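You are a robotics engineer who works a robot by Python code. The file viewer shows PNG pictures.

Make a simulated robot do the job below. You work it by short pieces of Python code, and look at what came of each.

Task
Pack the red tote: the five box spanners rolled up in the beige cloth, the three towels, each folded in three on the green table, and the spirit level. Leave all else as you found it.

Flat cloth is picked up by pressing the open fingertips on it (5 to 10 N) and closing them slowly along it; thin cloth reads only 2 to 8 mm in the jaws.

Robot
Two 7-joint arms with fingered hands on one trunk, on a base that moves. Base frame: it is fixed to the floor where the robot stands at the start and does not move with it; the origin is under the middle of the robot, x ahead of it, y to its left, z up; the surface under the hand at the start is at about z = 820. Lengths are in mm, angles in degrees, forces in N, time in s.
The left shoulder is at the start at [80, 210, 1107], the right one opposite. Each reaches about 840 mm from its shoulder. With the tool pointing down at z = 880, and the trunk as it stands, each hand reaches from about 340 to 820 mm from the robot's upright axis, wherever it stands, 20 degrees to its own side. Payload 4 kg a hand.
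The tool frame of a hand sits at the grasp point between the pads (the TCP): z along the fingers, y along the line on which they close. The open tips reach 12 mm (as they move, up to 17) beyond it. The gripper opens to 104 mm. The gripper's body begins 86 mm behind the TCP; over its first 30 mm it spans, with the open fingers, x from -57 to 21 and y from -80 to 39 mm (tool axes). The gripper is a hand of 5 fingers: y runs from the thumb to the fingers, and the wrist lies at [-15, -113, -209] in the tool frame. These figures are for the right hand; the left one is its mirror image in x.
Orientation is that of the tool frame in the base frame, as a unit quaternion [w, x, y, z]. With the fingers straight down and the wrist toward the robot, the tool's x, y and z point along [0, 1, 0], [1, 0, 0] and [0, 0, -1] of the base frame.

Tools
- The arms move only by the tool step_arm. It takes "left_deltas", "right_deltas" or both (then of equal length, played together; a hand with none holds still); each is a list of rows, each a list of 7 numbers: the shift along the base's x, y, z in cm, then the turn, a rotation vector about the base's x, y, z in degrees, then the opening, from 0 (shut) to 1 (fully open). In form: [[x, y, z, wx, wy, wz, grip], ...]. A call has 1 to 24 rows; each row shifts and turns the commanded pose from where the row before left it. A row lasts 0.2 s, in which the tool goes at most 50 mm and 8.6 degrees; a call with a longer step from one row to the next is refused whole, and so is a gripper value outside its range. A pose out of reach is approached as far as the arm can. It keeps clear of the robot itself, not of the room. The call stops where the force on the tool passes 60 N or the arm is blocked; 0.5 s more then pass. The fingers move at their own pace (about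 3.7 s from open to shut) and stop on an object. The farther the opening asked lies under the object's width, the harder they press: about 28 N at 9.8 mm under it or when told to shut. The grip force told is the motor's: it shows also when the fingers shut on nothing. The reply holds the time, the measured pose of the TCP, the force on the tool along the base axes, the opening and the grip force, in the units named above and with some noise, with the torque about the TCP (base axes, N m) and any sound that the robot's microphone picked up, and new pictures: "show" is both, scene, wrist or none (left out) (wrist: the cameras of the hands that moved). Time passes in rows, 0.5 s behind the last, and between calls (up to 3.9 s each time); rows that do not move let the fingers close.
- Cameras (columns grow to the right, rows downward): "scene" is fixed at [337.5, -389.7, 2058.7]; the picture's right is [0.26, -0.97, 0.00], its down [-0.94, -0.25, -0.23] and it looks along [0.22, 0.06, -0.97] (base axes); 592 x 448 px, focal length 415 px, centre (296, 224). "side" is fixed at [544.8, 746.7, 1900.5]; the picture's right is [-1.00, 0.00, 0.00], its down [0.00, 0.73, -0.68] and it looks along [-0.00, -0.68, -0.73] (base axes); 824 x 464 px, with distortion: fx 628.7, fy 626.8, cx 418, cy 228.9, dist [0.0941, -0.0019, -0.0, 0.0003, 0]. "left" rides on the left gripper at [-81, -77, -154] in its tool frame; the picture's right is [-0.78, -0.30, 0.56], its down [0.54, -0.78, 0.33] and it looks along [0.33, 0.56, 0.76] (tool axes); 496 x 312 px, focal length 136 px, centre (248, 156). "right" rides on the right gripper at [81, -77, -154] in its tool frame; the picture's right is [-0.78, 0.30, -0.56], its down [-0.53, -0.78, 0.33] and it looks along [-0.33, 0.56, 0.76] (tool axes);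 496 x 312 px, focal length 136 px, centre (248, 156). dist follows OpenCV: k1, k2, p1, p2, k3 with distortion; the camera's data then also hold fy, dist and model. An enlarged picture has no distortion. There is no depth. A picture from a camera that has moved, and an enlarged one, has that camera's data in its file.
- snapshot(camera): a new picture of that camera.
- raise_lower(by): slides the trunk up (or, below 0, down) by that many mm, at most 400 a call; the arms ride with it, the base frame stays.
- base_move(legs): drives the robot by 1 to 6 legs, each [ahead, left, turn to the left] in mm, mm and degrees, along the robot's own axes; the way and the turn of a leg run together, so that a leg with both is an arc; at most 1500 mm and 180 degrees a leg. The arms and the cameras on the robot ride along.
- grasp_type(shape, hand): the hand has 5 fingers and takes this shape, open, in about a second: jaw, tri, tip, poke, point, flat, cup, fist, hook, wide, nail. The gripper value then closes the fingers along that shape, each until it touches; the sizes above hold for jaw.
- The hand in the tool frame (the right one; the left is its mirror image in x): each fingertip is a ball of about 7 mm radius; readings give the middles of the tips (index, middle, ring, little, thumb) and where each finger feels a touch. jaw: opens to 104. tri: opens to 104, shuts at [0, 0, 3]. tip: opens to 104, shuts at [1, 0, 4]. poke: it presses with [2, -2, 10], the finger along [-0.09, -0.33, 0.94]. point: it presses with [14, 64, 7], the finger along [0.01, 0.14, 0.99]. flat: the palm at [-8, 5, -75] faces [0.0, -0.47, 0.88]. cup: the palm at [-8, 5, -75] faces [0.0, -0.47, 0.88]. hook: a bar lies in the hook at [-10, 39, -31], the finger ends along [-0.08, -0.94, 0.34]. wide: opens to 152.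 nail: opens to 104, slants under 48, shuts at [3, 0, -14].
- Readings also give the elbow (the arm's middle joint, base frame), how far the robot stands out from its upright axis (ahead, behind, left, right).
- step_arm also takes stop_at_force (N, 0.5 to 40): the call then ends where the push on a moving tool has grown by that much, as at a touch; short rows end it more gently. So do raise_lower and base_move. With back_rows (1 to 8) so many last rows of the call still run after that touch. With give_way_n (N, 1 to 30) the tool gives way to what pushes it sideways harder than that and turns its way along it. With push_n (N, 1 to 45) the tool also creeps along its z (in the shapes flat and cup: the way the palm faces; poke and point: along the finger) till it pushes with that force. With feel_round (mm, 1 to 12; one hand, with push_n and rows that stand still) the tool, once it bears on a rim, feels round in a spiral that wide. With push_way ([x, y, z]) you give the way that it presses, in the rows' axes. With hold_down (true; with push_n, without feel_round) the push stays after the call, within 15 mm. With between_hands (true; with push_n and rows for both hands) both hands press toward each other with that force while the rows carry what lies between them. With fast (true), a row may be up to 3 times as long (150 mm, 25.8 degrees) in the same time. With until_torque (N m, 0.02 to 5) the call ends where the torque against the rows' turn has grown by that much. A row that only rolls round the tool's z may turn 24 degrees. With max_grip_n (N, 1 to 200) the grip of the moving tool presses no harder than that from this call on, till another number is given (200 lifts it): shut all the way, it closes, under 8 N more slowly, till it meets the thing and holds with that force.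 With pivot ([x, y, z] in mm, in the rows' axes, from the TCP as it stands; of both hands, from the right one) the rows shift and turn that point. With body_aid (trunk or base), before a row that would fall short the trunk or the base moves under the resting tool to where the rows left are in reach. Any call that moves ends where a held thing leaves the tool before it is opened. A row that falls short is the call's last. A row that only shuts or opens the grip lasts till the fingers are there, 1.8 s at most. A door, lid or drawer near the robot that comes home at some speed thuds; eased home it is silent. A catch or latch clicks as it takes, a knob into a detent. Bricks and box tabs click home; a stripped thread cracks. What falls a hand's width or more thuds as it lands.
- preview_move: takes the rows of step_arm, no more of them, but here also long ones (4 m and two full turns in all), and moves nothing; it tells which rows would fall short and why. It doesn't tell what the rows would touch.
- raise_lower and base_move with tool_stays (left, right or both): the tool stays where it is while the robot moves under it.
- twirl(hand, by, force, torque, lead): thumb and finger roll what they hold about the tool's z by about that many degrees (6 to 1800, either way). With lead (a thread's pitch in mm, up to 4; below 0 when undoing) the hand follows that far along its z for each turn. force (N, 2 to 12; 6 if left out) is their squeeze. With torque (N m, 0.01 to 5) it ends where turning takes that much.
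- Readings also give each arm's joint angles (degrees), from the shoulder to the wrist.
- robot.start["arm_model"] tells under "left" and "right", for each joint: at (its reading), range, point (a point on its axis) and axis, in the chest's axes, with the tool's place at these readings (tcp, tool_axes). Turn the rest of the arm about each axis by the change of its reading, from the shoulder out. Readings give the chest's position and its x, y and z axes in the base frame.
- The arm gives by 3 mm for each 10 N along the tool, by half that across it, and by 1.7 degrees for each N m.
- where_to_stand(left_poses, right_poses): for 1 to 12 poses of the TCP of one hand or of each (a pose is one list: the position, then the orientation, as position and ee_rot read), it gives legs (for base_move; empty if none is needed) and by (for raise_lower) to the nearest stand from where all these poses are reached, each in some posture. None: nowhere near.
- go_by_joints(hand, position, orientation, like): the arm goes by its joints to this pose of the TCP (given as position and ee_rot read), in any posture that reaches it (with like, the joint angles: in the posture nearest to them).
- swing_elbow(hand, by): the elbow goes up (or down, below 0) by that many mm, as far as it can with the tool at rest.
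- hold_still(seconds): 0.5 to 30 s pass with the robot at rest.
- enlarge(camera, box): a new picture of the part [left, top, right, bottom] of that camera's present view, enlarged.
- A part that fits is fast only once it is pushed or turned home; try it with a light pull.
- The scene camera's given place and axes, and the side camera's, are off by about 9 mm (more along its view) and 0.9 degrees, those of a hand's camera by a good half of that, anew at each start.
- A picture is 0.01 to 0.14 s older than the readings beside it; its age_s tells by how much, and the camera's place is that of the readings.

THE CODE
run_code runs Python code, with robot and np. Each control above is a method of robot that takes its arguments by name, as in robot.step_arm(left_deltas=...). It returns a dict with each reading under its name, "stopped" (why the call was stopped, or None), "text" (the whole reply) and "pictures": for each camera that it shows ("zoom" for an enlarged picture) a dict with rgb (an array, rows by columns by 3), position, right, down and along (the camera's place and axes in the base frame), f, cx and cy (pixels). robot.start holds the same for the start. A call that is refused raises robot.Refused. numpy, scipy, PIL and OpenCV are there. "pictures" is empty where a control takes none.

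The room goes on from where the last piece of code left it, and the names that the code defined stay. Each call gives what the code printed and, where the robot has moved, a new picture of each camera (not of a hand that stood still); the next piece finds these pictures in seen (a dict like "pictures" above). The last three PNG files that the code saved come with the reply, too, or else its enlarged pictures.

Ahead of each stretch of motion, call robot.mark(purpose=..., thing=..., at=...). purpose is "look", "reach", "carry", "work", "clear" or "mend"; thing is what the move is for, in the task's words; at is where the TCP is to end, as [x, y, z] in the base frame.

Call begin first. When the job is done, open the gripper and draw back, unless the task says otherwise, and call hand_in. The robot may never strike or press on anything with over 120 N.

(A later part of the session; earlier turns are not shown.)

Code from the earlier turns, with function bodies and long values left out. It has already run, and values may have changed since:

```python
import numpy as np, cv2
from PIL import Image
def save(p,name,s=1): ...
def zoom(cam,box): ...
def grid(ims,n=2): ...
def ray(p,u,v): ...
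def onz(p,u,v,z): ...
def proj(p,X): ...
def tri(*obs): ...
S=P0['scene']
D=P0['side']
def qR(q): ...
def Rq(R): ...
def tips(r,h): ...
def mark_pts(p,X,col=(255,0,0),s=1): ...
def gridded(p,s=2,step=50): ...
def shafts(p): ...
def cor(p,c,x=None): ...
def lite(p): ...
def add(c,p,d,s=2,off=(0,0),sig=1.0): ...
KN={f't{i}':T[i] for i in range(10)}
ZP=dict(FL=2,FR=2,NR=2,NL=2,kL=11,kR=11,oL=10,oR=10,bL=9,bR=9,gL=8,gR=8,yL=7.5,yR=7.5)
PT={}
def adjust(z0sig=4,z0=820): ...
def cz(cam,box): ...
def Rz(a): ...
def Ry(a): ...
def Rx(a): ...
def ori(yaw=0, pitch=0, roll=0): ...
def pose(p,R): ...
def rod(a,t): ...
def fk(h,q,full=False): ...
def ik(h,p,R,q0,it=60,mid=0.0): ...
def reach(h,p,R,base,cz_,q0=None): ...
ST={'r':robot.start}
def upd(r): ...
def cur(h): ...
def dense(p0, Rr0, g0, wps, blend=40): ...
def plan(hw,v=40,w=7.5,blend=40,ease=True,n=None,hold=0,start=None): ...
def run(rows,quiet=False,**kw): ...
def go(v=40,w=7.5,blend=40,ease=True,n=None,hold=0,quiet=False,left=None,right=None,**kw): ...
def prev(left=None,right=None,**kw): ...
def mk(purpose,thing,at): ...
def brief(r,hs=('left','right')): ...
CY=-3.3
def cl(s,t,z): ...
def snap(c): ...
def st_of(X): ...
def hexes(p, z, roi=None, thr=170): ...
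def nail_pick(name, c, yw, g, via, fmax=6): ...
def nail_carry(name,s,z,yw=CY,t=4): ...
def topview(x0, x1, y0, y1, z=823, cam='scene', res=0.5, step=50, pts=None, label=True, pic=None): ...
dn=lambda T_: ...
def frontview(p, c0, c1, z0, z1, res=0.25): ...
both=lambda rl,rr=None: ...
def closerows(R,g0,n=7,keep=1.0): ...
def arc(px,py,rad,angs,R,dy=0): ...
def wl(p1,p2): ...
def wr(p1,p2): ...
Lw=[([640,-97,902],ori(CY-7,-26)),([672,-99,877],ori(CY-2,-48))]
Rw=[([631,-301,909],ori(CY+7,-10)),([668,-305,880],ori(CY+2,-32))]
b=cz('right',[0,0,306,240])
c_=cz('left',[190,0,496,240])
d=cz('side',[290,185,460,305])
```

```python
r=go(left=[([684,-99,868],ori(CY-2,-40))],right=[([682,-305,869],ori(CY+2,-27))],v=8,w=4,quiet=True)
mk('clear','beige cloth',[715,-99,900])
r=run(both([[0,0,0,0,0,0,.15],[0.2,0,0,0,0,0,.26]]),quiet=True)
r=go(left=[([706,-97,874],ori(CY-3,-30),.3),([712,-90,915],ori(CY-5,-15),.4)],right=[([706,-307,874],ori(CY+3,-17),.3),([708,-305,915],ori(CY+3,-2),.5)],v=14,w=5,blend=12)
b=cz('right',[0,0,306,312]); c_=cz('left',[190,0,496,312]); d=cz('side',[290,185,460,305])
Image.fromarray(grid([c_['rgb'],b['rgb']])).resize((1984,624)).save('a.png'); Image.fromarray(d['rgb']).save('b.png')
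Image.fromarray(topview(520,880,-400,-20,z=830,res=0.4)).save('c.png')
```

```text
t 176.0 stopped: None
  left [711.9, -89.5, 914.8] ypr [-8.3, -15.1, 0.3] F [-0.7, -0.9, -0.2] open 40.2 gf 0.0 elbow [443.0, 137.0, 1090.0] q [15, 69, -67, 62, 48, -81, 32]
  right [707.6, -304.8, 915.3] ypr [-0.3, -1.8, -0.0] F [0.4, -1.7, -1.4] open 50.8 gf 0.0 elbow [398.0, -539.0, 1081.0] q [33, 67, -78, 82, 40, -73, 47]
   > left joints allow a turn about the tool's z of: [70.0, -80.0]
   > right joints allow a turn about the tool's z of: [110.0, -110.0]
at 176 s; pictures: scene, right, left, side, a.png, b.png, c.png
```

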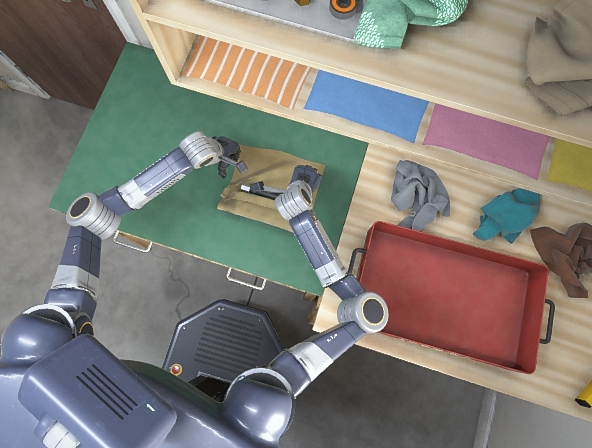

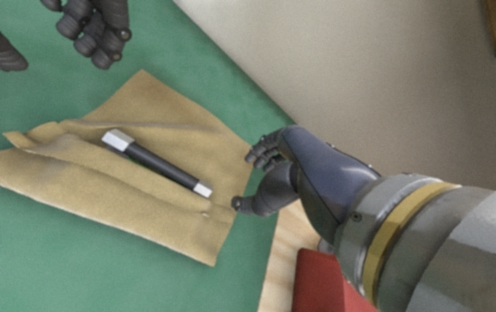

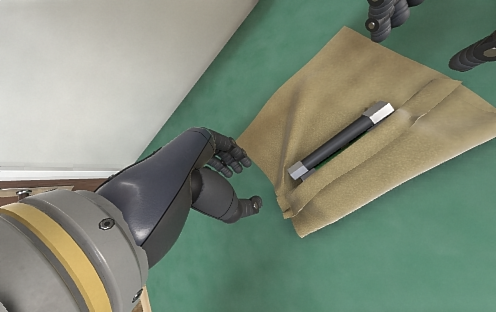

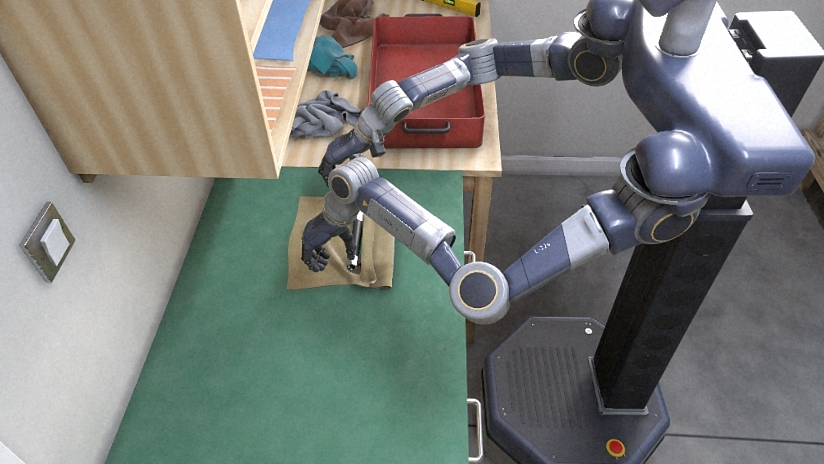

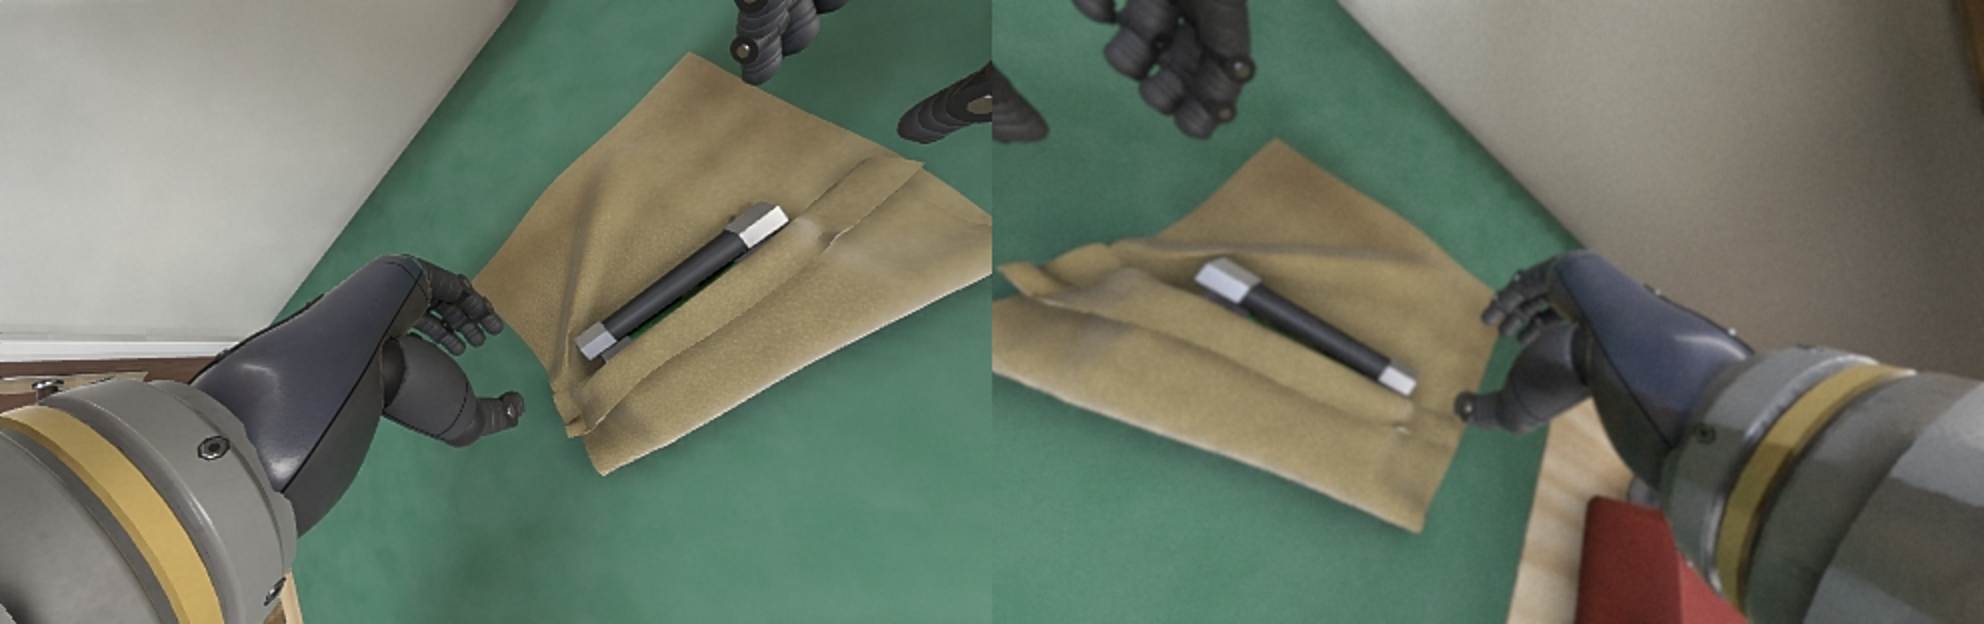

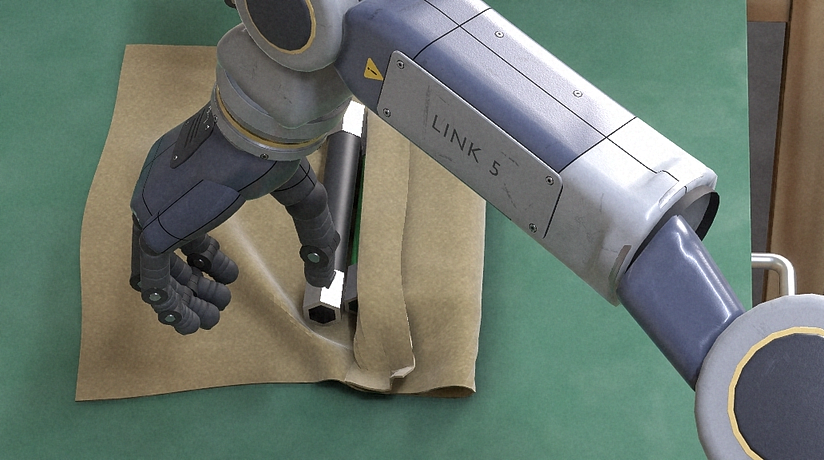

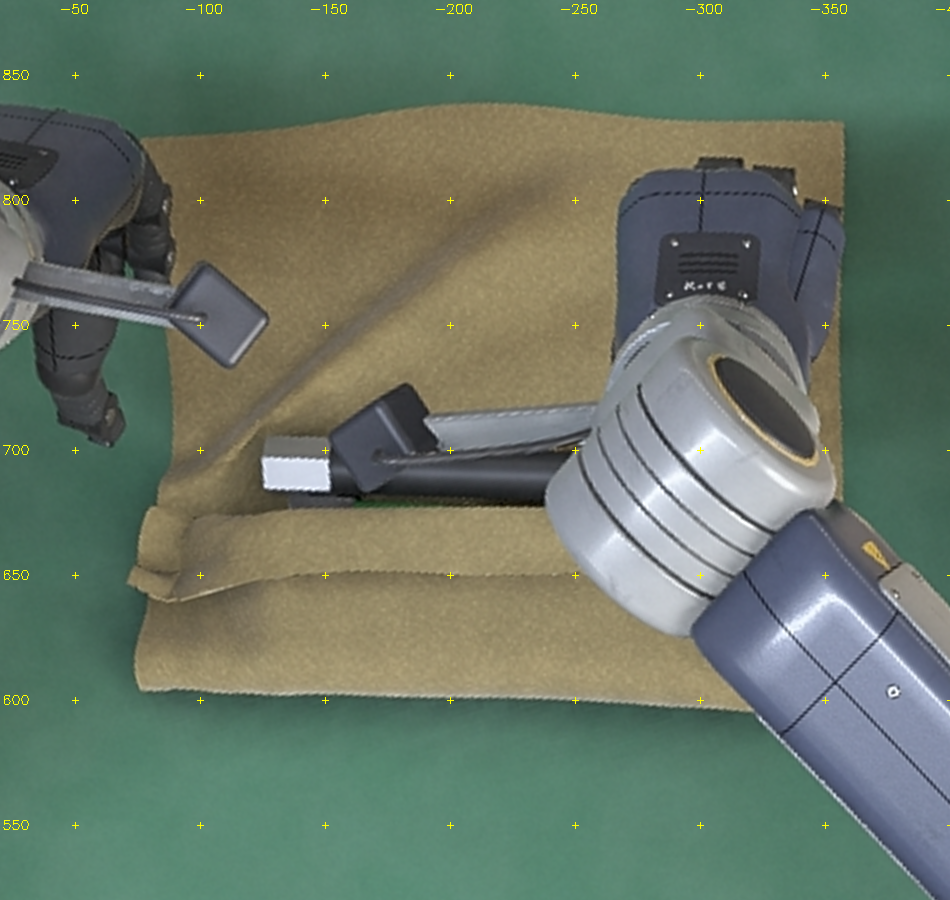

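```python
PL1=cz('left',[255,170,345,250]); PR1=cz('right',[0,105,130,195]); PL2=cz('left',[370,60,496,160]); PR2=cz('right',[170,170,260,275])
PD=cz('side',[340,250,410,300]); PS=cz('scene',[210,165,270,220])
Image.fromarray(grid([gridded(x) for x in (PL1,PR1,PL2,PR2)])).save('a.png')
Image.fromarray(grid([gridded(PD,1),gridded(PS,1)])).save('b.png')
```

```text
at 176 s; pictures: a.png, b.png
```

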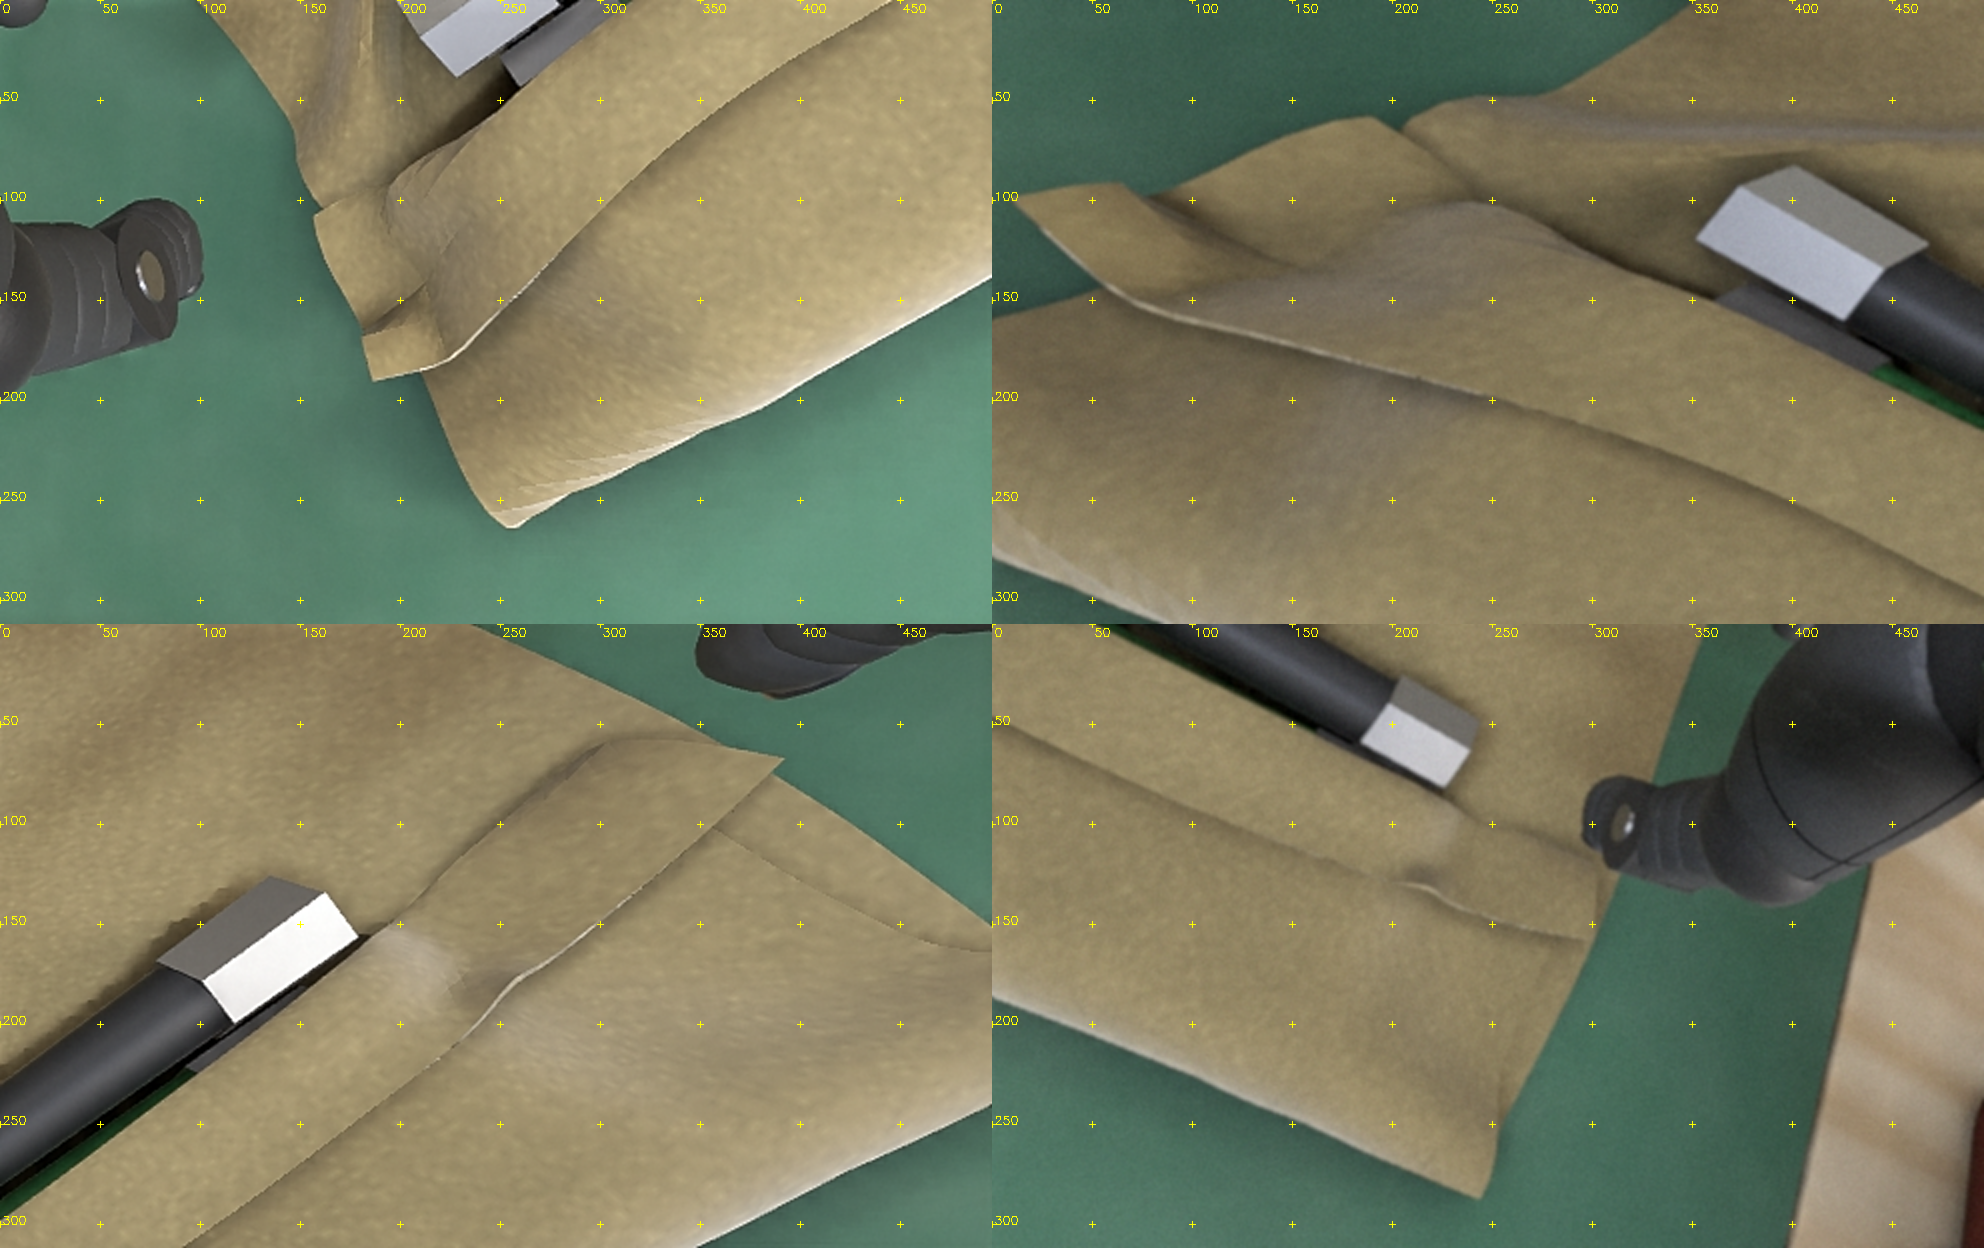

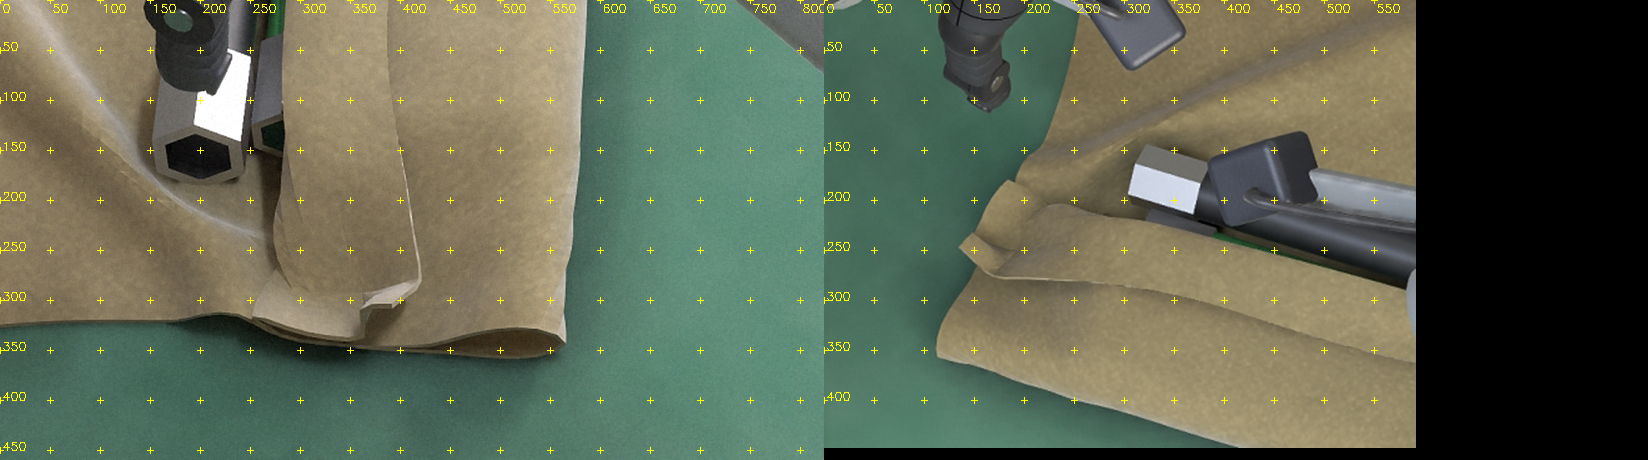

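```python
print('L corner',tri((PL1,373/2,380/2),(PR1,(1017-992)/2,196/2),(PD,393,306),(PS,959-824,247)))
print('L hem bend',tri((PL1,455/2,356/2),(PR1,(1145-992)/2,304/2),(PD,419,278),(PS,1005-824,277)))
print('L fold corner',tri((PL1,314/2,217/2),(PR1,(1370-992)/2,116/2),(PS,1010-824,180)))
print('L rear',tri((PL1,512/2,527/2),(PS,938-824,355)))
print('R corner',tri((PL2,784/2,(759-624)/2),(PR2,(1585-992)/2,(941-624)/2)))
print('R kink',tri((PL2,515/2,(980-624)/2),(PR2,(1425-992)/2,(884-624)/2)))
print('R fold corner',tri((PL2,612/2,(741-624)/2),(PR2,(1596-992)/2,(862-624)/2)))
print('black R end',tri((PL2,325/2,(893-624)/2),(PR2,(1469-992)/2,(750-624)/2)))
def curve3d(pa,A,pb,B):
    # A: points along a curve in pa; B: polyline of the same curve in pb
    B=np.array(B,float); t=np.linspace(0,len(B)-1,200); Bd=np.stack([np.interp(t,np.arange(len(B)),B[:,k]) for k in (0,1)],1); out=[]
    for u,v in A:
        best=min(((tri((pa,u,v),(pb,*q))) for q in Bd),key=lambda s:s[1][0]); out.append(best)
    return out
for x in curve3d(PL1,[(260,145),(300,105),(350,62),(400,28)],PD,[(419,278),(412,215),(404,165),(393,100),(388,50),(386,0)]): print(x)
```

```text
L corner (array([645.2, -74.4, 844.9]), [1.0, 3.6, 1.3, 1.6])
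L hem bend (array([640. , -90.1, 836.5]), [1.0, 3.5, 1.3, 2.4])
L fold corner (array([678.2, -82.3, 836. ]), [0.7, 2.5, 1.9])
L rear (array([605.5, -75.3, 826.7]), [0.0, 0.0])
R corner (array([ 659.3, -341. ,  845.6]), [0.9, 0.9])
R kink (array([ 655.2, -290.6,  848.5]), [0.2, 0.2])
R fold corner (array([ 680.1, -339.2,  836.8]), [0.2, 0.2])
black R end (array([ 688.8, -284.6,  851. ]), [0.2, 0.2])
(array([ 641. , -106.7,  821.8]), [0.0, 0.0])
(array([ 643.7, -128.9,  804.1]), [0.0, 0.0])
(array([ 649.5, -158.7,  837.6]), [0.0, 0.0])
(array([ 650.2, -180.7,  829.7]), [1.3, 1.3])
at 176 s; pictures: none, as the robot has not moved
```

```python
ZR=zoom('right',[0,0,306,280]); ZL=zoom('left',[220,0,496,250]); ZS=zoom('scene',[210,130,340,235]); ZD=zoom('side',[275,180,410,300])
Image.fromarray(gridded(ZR,3)).save('a.png'); Image.fromarray(gridded(ZL,3)).save('b.png'); Image.fromarray(grid([gridded(ZS,1),gridded(ZD,1)])).save('c.png')
print(tips(ST['r'],'left').round(1),tips(ST['r'],'right').round(1))
```

```text
[[736.  -99.6 903.7]
 [738.8 -82.1 902.7]
 [742.8 -65.2 906.4]
 [750.1 -51.7 918.6]
 [683.7 -85.9 919.9]] [[ 740.9 -299.2  910.5]
 [ 740.5 -315.8  909.9]
 [ 741.9 -333.2  914.1]
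 [ 743.8 -348.   926.5]
 [ 673.9 -304.1  912.8]]
at 176 s; pictures: a.png, b.png, c.png
```

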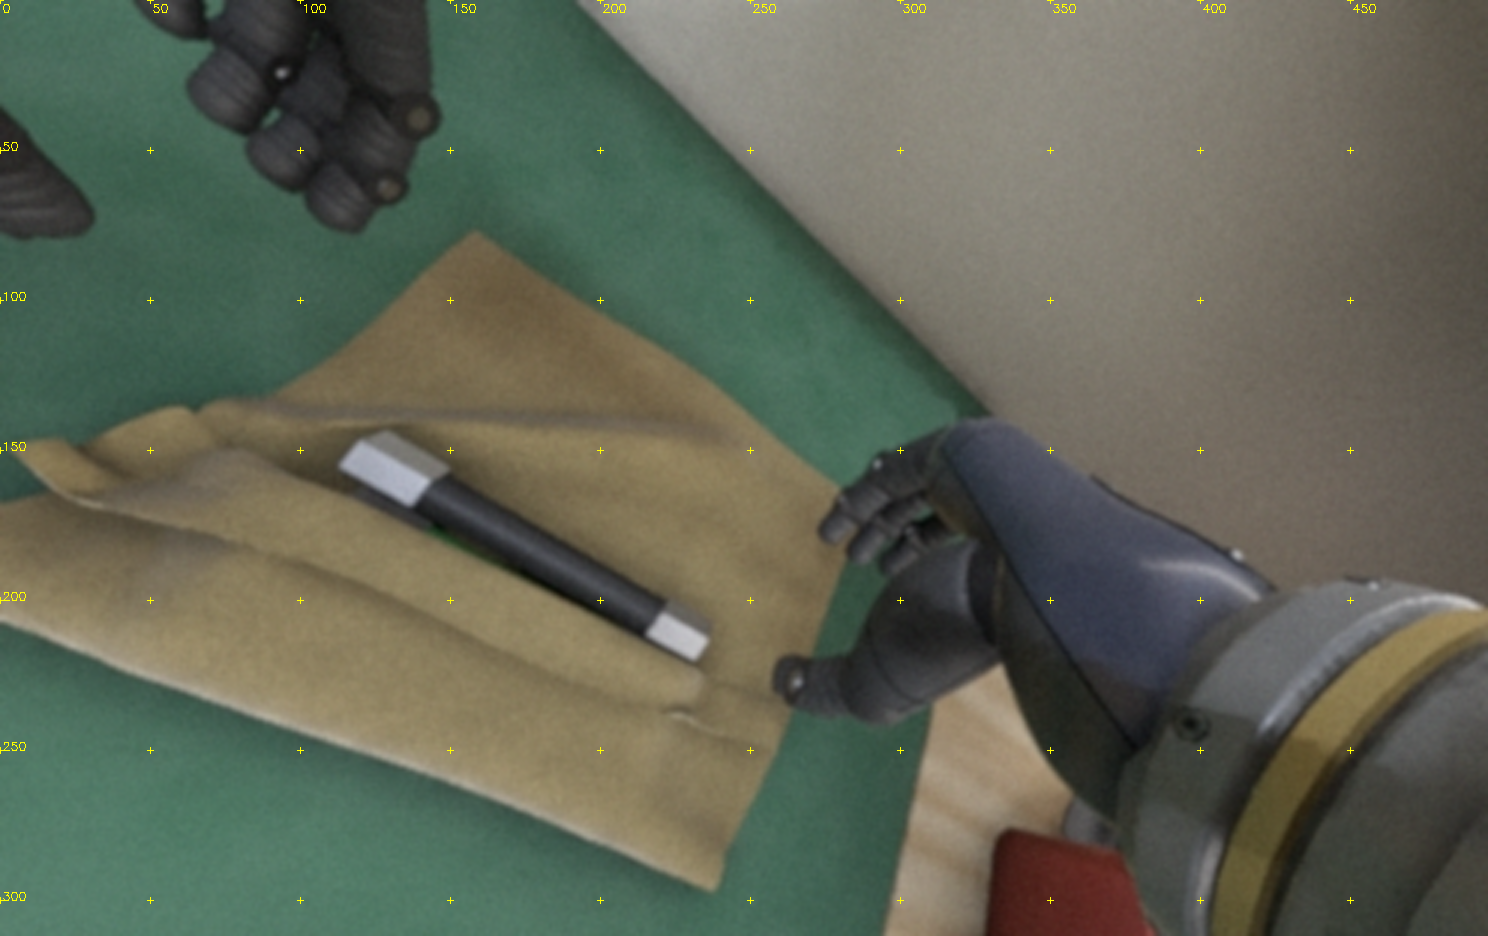

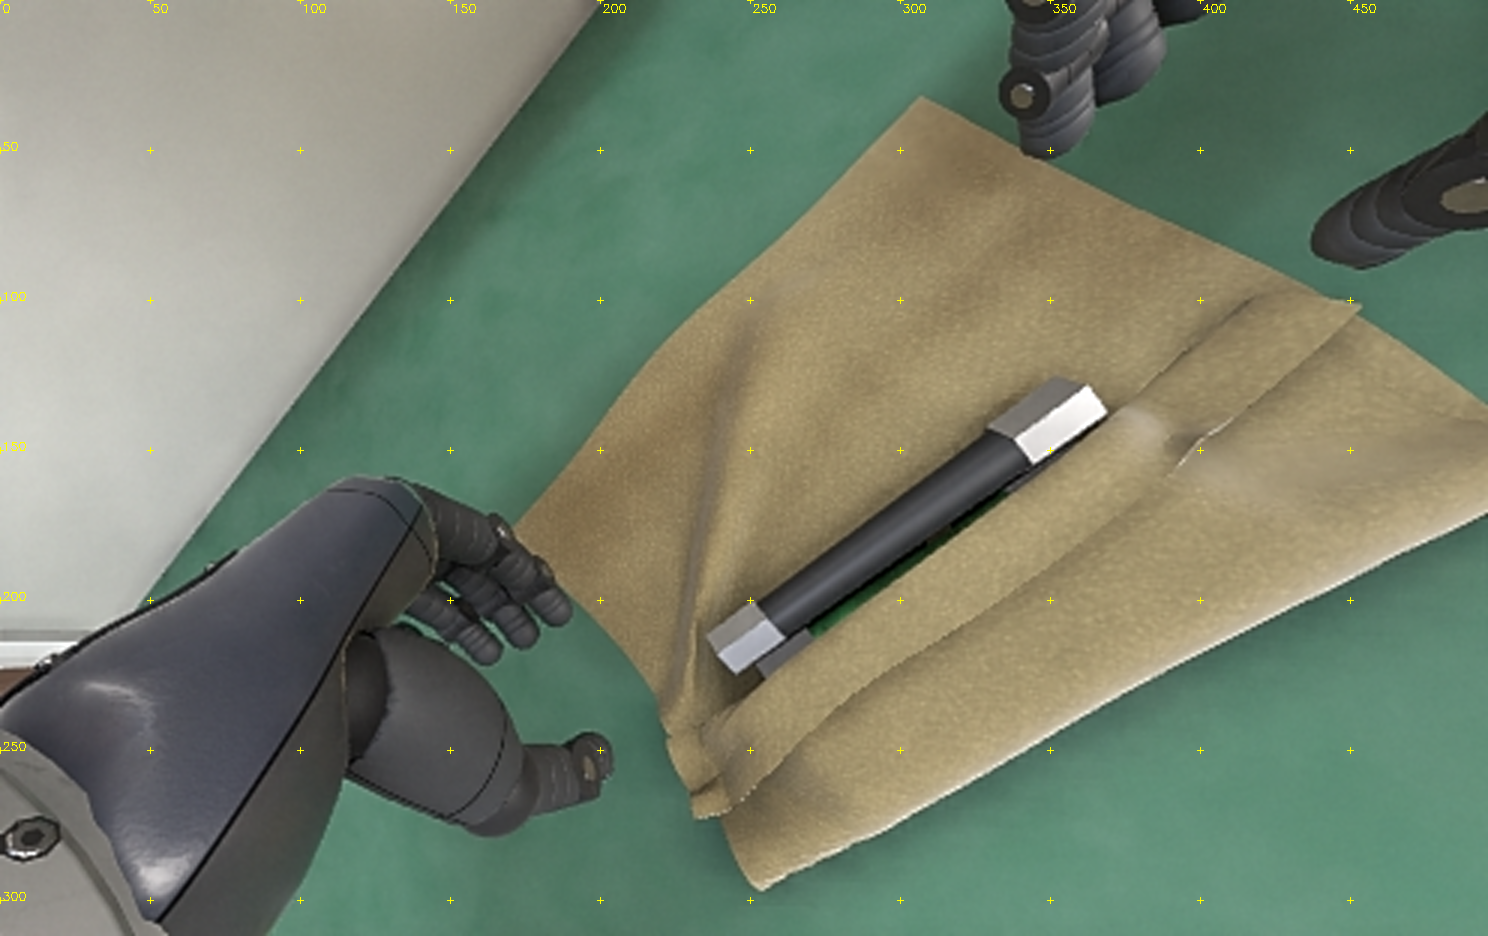

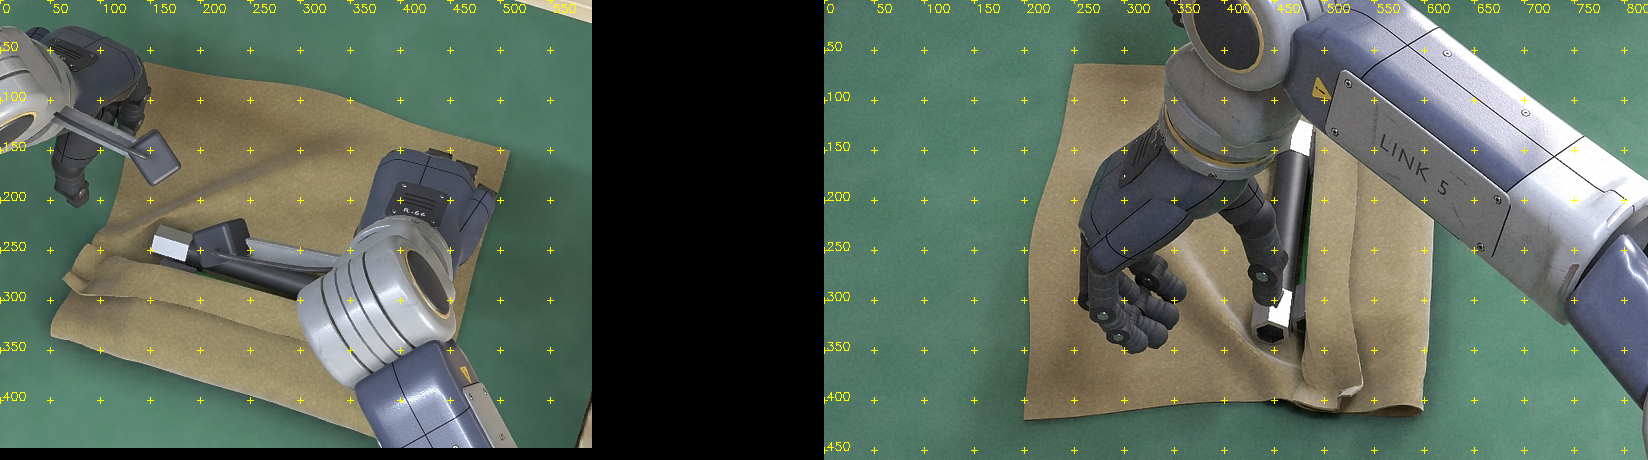

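```python
tl=tips(ST['r'],'left'); tr=tips(ST['r'],'right')
KN.update(u0=tl[0],u1=tl[1],u2=tl[2],u4=tl[4],w0=tr[0],w1=tr[1],w4=tr[4])
add('right',ZR,dict(FL2=(476,230),LC=(15,443),bv1=(368,433),bv2=(708,640),bv3=(339,465),RC=(776,751),RK=(683,715)),s=3,sig=0.8)
add('right',ZR,dict(u0=(340,200),u1=(282,152),u2=(228,90),w0=(836,526),w1=(866,546)),s=3,sig=2)
add('left',ZL,dict(FR2=(921,96),LC=(697,819),bv1=(717,655),bv2=(1088,385),bv3=(736,675),RC=(1362,305),RK=(1200,439)),s=3,sig=0.8)
add('left',ZL,dict(w0=(1052,127),u0=(553,606),u1=(519,630),u2=(484,646)),s=3,sig=2)
add('scene',ZS,dict(FR2=(510,150),LC=(62,277),bv1=(154,233),bv3=(151,251)),s=1,sig=1)
add('side',ZD,dict(FL2=(1024-824,420),FR2=(1075-824,63),LC=(1350-824,396)),s=1,sig=1)
add('side',PD,dict(bv1=(194,120),bv3=(240,141)),s=1,sig=3)
ZP.update(FL2=1.5,FR2=1.5,FL=1.5,FR=1.5,NL=1.5,NR=1.5,kL=10.5,kR=10.5,oL=9.5,oR=9.5,bL=8.7,bR=8.7,gL=7.6,gR=7.6,yL=6.5,yR=6.5,k2L=10.5,k2R=10.5)
adjust(z0sig=0.4,z0=821)
for n in ('FL2','FR2','LC','RC','RK','bv1','bv2','bv3'): print(n,PT[n].round(1))
Sc=cor(S,'scene'); Dc=cor(D,'side')
```

```text
scene [ 0.53 -1.15  0.69 -0.02  0.32 -0.99]
side [-3.22 -6.21  2.68 -0.3  -0.12 -0.12]
left [-0.3  -0.48  5.37 -0.4   0.16  0.18]
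right [-0.97  7.33 -3.52  0.78  0.67 -0.55]
table z 821.4 rms 1.01
big side t9 [-2.8 -1.8]
big right t4 [ 1.  -3.2]
big left t9 [-1. -3.]
big right u1 [-0.7  2. ]
big left bv1 [-1.6 -2.3]
big scene bv1 [ 1.1 -2.3]
big side bv1 [5.  0.3]
big side bv3 [8.1 0.1]
FL2 [827.7 -74.  822. ]
FR2 [ 834.5 -357.6  822.5]
LC [644.6 -74.8 842.2]
RC [ 658.3 -355.3  825.8]
RK [ 653.9 -294.8  838.5]
bv1 [ 695.6 -128.2  844.7]
bv2 [ 688.4 -288.1  843.2]
bv3 [ 683.1 -127.9  837.5]
at 176 s; pictures: none, as the robot has not moved
```

```python
RL=ori(CY-7,24); RRt=ori(CY+7,24)
mk('reach','beige cloth',[655,-100,847])
r=go(left=[([655,-96,895],ori(CY-7,14),.24),([630,-98,862],RL,.22),([634,-99,847],RL,.22),([652,-100,846.5],RL,.22)],
     right=[([665,-306,895],ori(CY+7,14),.24),([644,-305,862],RRt,.22),([648,-305,847],RRt,.22),([666,-306,846.5],RRt,.22)],v=12,w=6,blend=8)
b=cz('right',[60,40,306,240]); c_=cz('left',[190,40,436,240]); d=cz('side',[330,230,420,300])
Image.fromarray(grid([c_['rgb'],b['rgb']])).resize((1984,624)).save('a.png'); Image.fromarray(d['rgb']).save('b.png')
```

```text
t 178.8 stopped: None
  left [650.8, -100.6, 846.8] ypr [-10.4, 24.3, 0.1] F [-0.2, -0.8, 1.7] open 24.4 gf 0.0 elbow [287.0, 189.0, 962.0] q [46, 36, -95, 97, -13, -50, 59]
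  right [665.4, -305.7, 845.9] ypr [3.7, 23.7, 0.0] F [-0.4, 1.0, -1.5] open 24.2 gf 0.0 elbow [273.0, -554.0, 984.0] q [57, 42, -100, 97, -10, -48, 62]
   > left joints allow a turn about the tool's z of: [340.0, -160.0]
   > right joints allow a turn about the tool's z of: [180.0, -340.0]
at 179 s; pictures: scene, right, left, side, a.png, b.png
```

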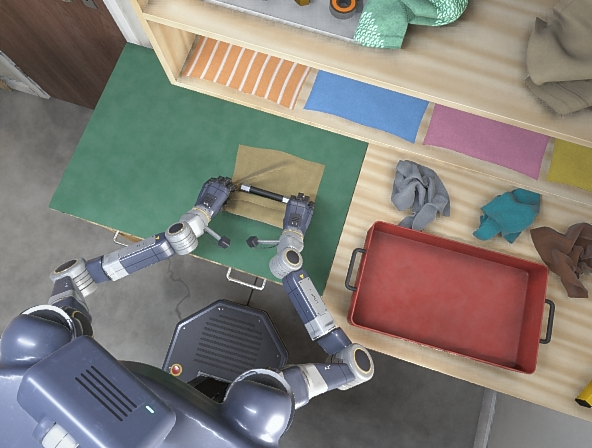

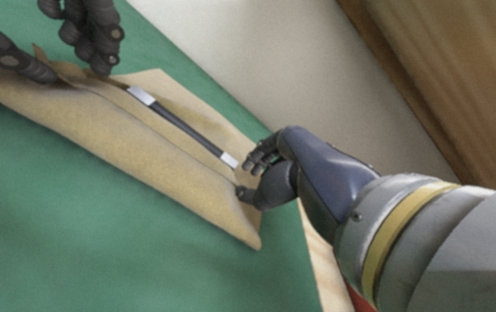

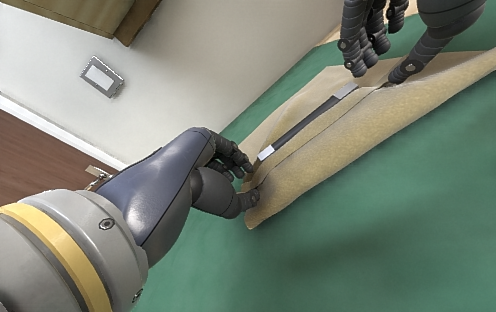

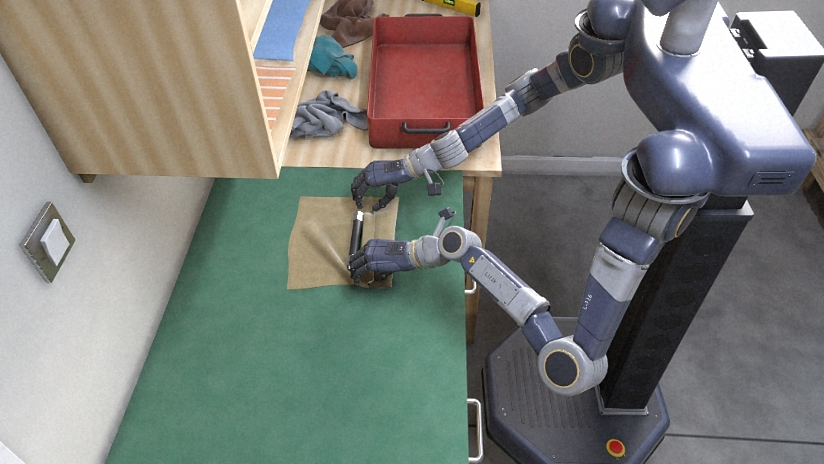

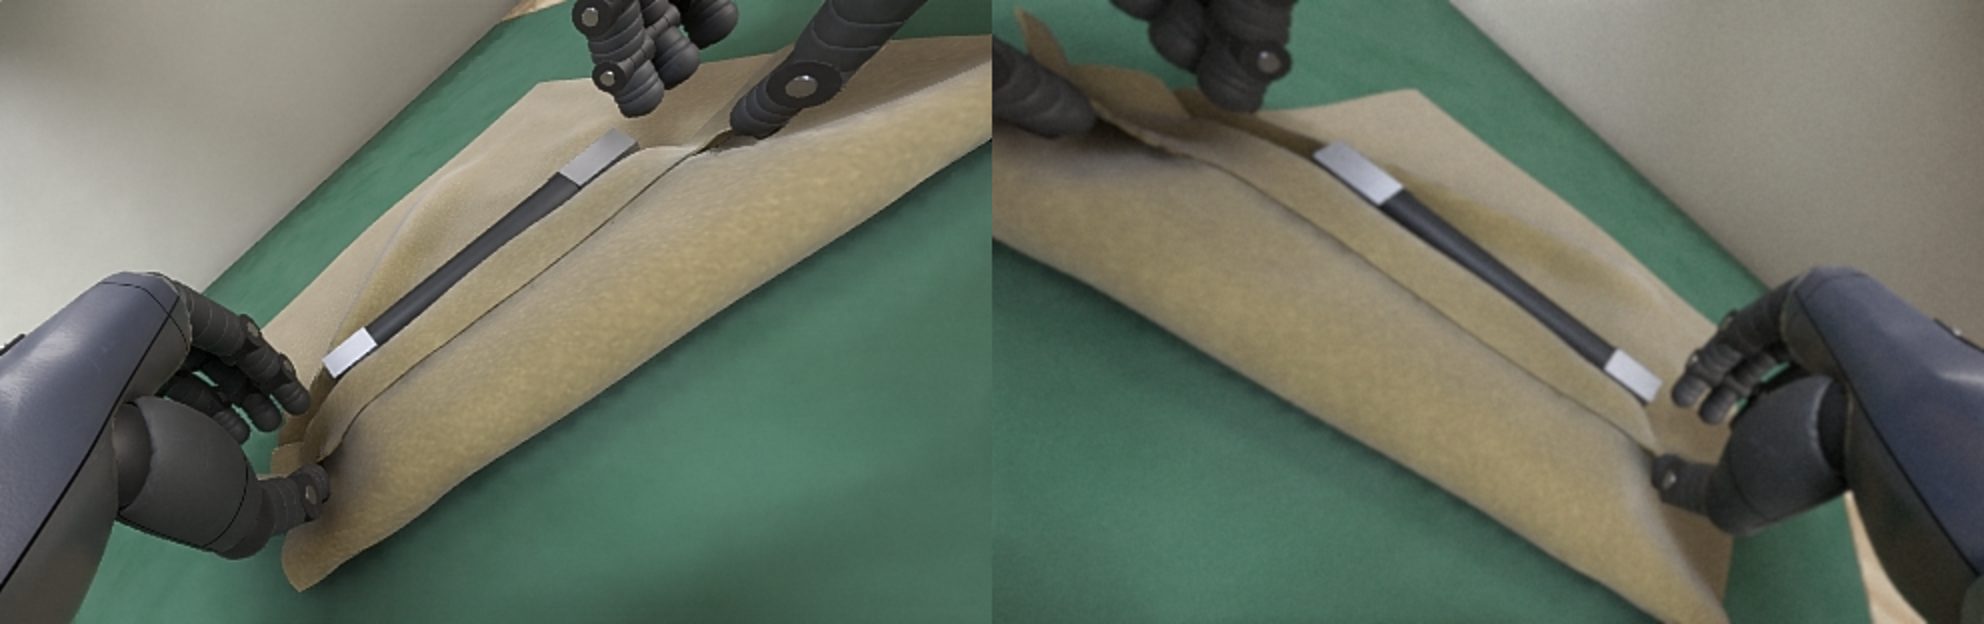

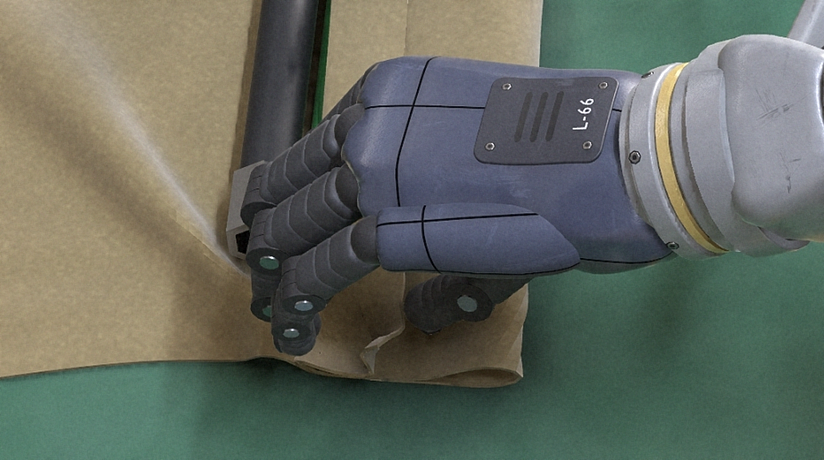

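```python
a=cz('left',[340,45,440,110]); b=cz('right',[10,30,130,110]); c_=cz('right',[215,160,285,220]); d=cz('side',[345,185,405,225])
Image.fromarray(grid([cv2.resize(x['rgb'],(824,500)) for x in (a,b,c_,d)])).save('a.png')
```

```text
at 179 s; pictures: a.png
```

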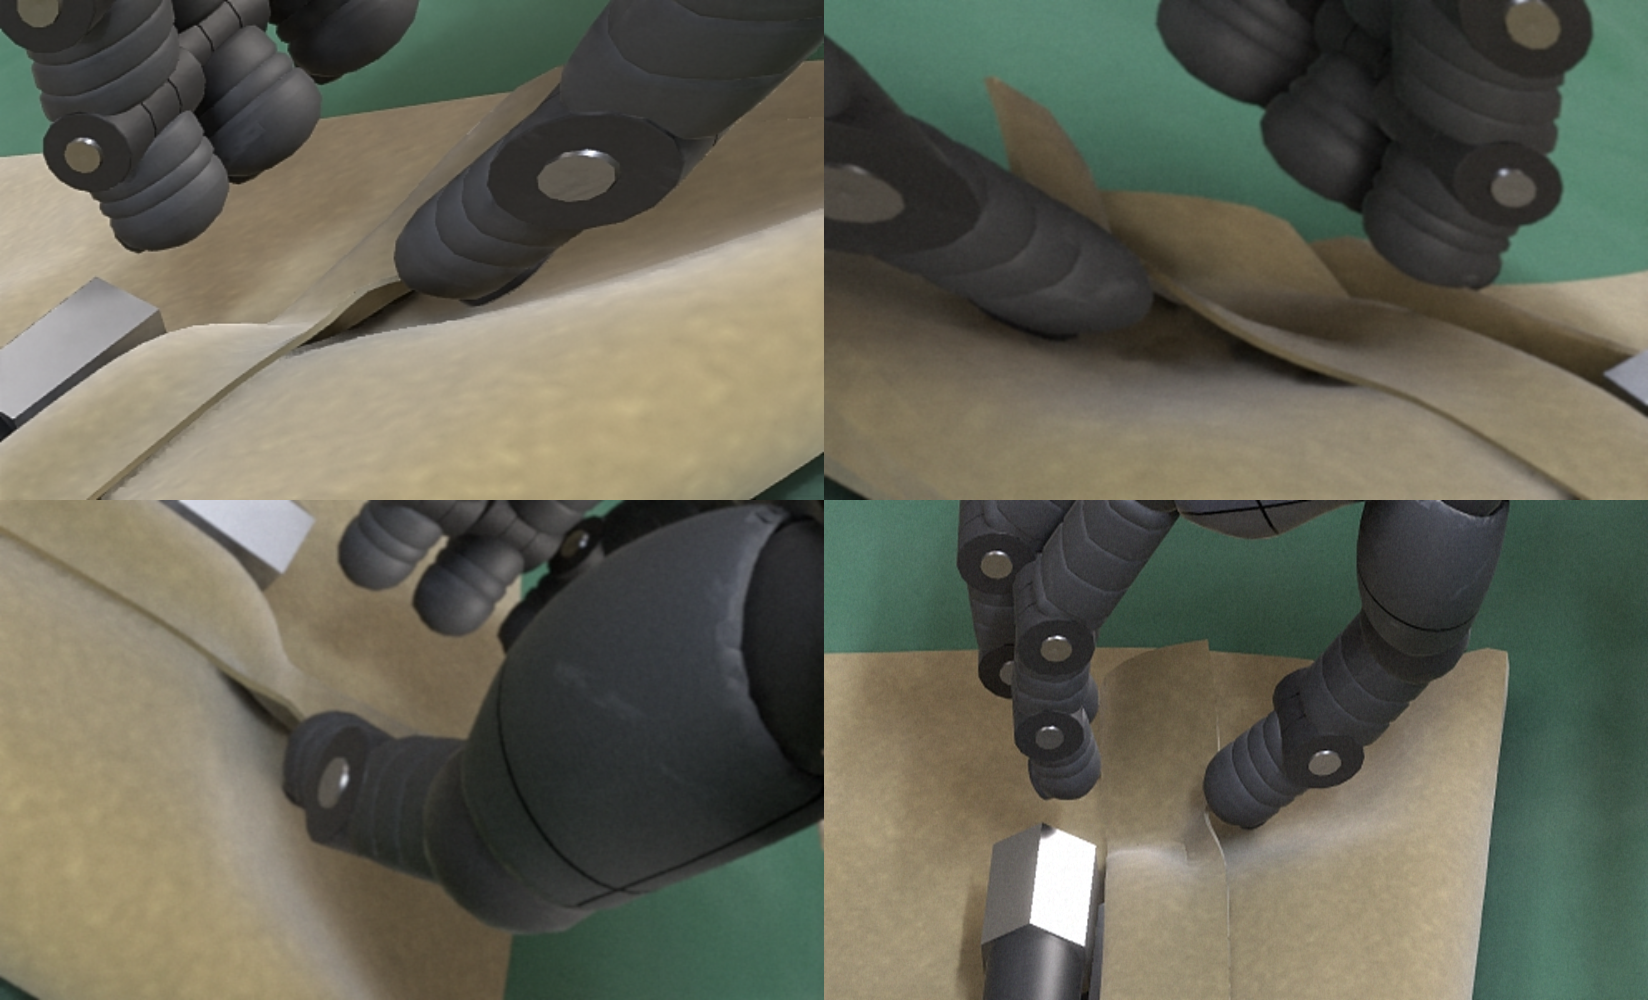

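```python
mk('work','beige cloth',[720,-104,834])
r=go(left=[([649,-100,843],RL,.22),([660,-101,843],RL,.22),([663,-101,839.5],ori(CY-7,14),.0)],
     right=[([662,-305,841.5],RRt,.22),([675,-306,841.5],RRt,.22),([677,-306,838.5],ori(CY+7,14),.0)],n=10,blend=2,hold=2)
print(r['left_fingertips'],r['right_fingertips'])
a=cz('left',[340,35,440,100]); b=cz('right',[10,30,130,110]); c_=cz('side',[340,255,400,295]); d=cz('side',[345,185,405,225])
Image.fromarray(grid([cv2.resize(x['rgb'],(824,500)) for x in (a,b,c_,d)])).save('a.png')
```

```text
t 181.7 stopped: None
  left [663.6, -100.1, 839.2] ypr [-10.2, 13.8, -0.2] F [1.6, -1.2, 0.8] open 0.0 gf 28.6 elbow [336.0, 190.0, 991.0] q [37, 45, -88, 91, 6, -57, 54]
  right [677.3, -306.1, 838.4] ypr [3.6, 14.4, -0.4] F [-0.1, -0.9, -1.2] open 0.0 gf 28.2 elbow [318.0, -558.0, 1012.0] q [48, 50, -95, 92, 8, -54, 58]
   > left_mean force: [1.51, -1.15, 0.91]
   > right_mean force: [-0.35, -0.7, -1.04]
   > left joints allow a turn about the tool's z of: [40.0, -160.0]
   > right joints allow a turn about the tool's z of: [160.0, -40.0]
[[-5.9, 6.4, 5.5], [10.9, 1.8, 3.9], [28.1, 0.3, -0.1], [43.4, 1.6, -12.2], [0.0, -5.7, 3.0]] [[8.5, 1.2, 3.4], [-10.1, 1.6, 4.2], [-28.2, 0.3, -0.2], [-43.1, 2.5, -12.3], [-0.9, 0.8, 0.5]]
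at 182 s; pictures: scene, right, left, side, a.png
```

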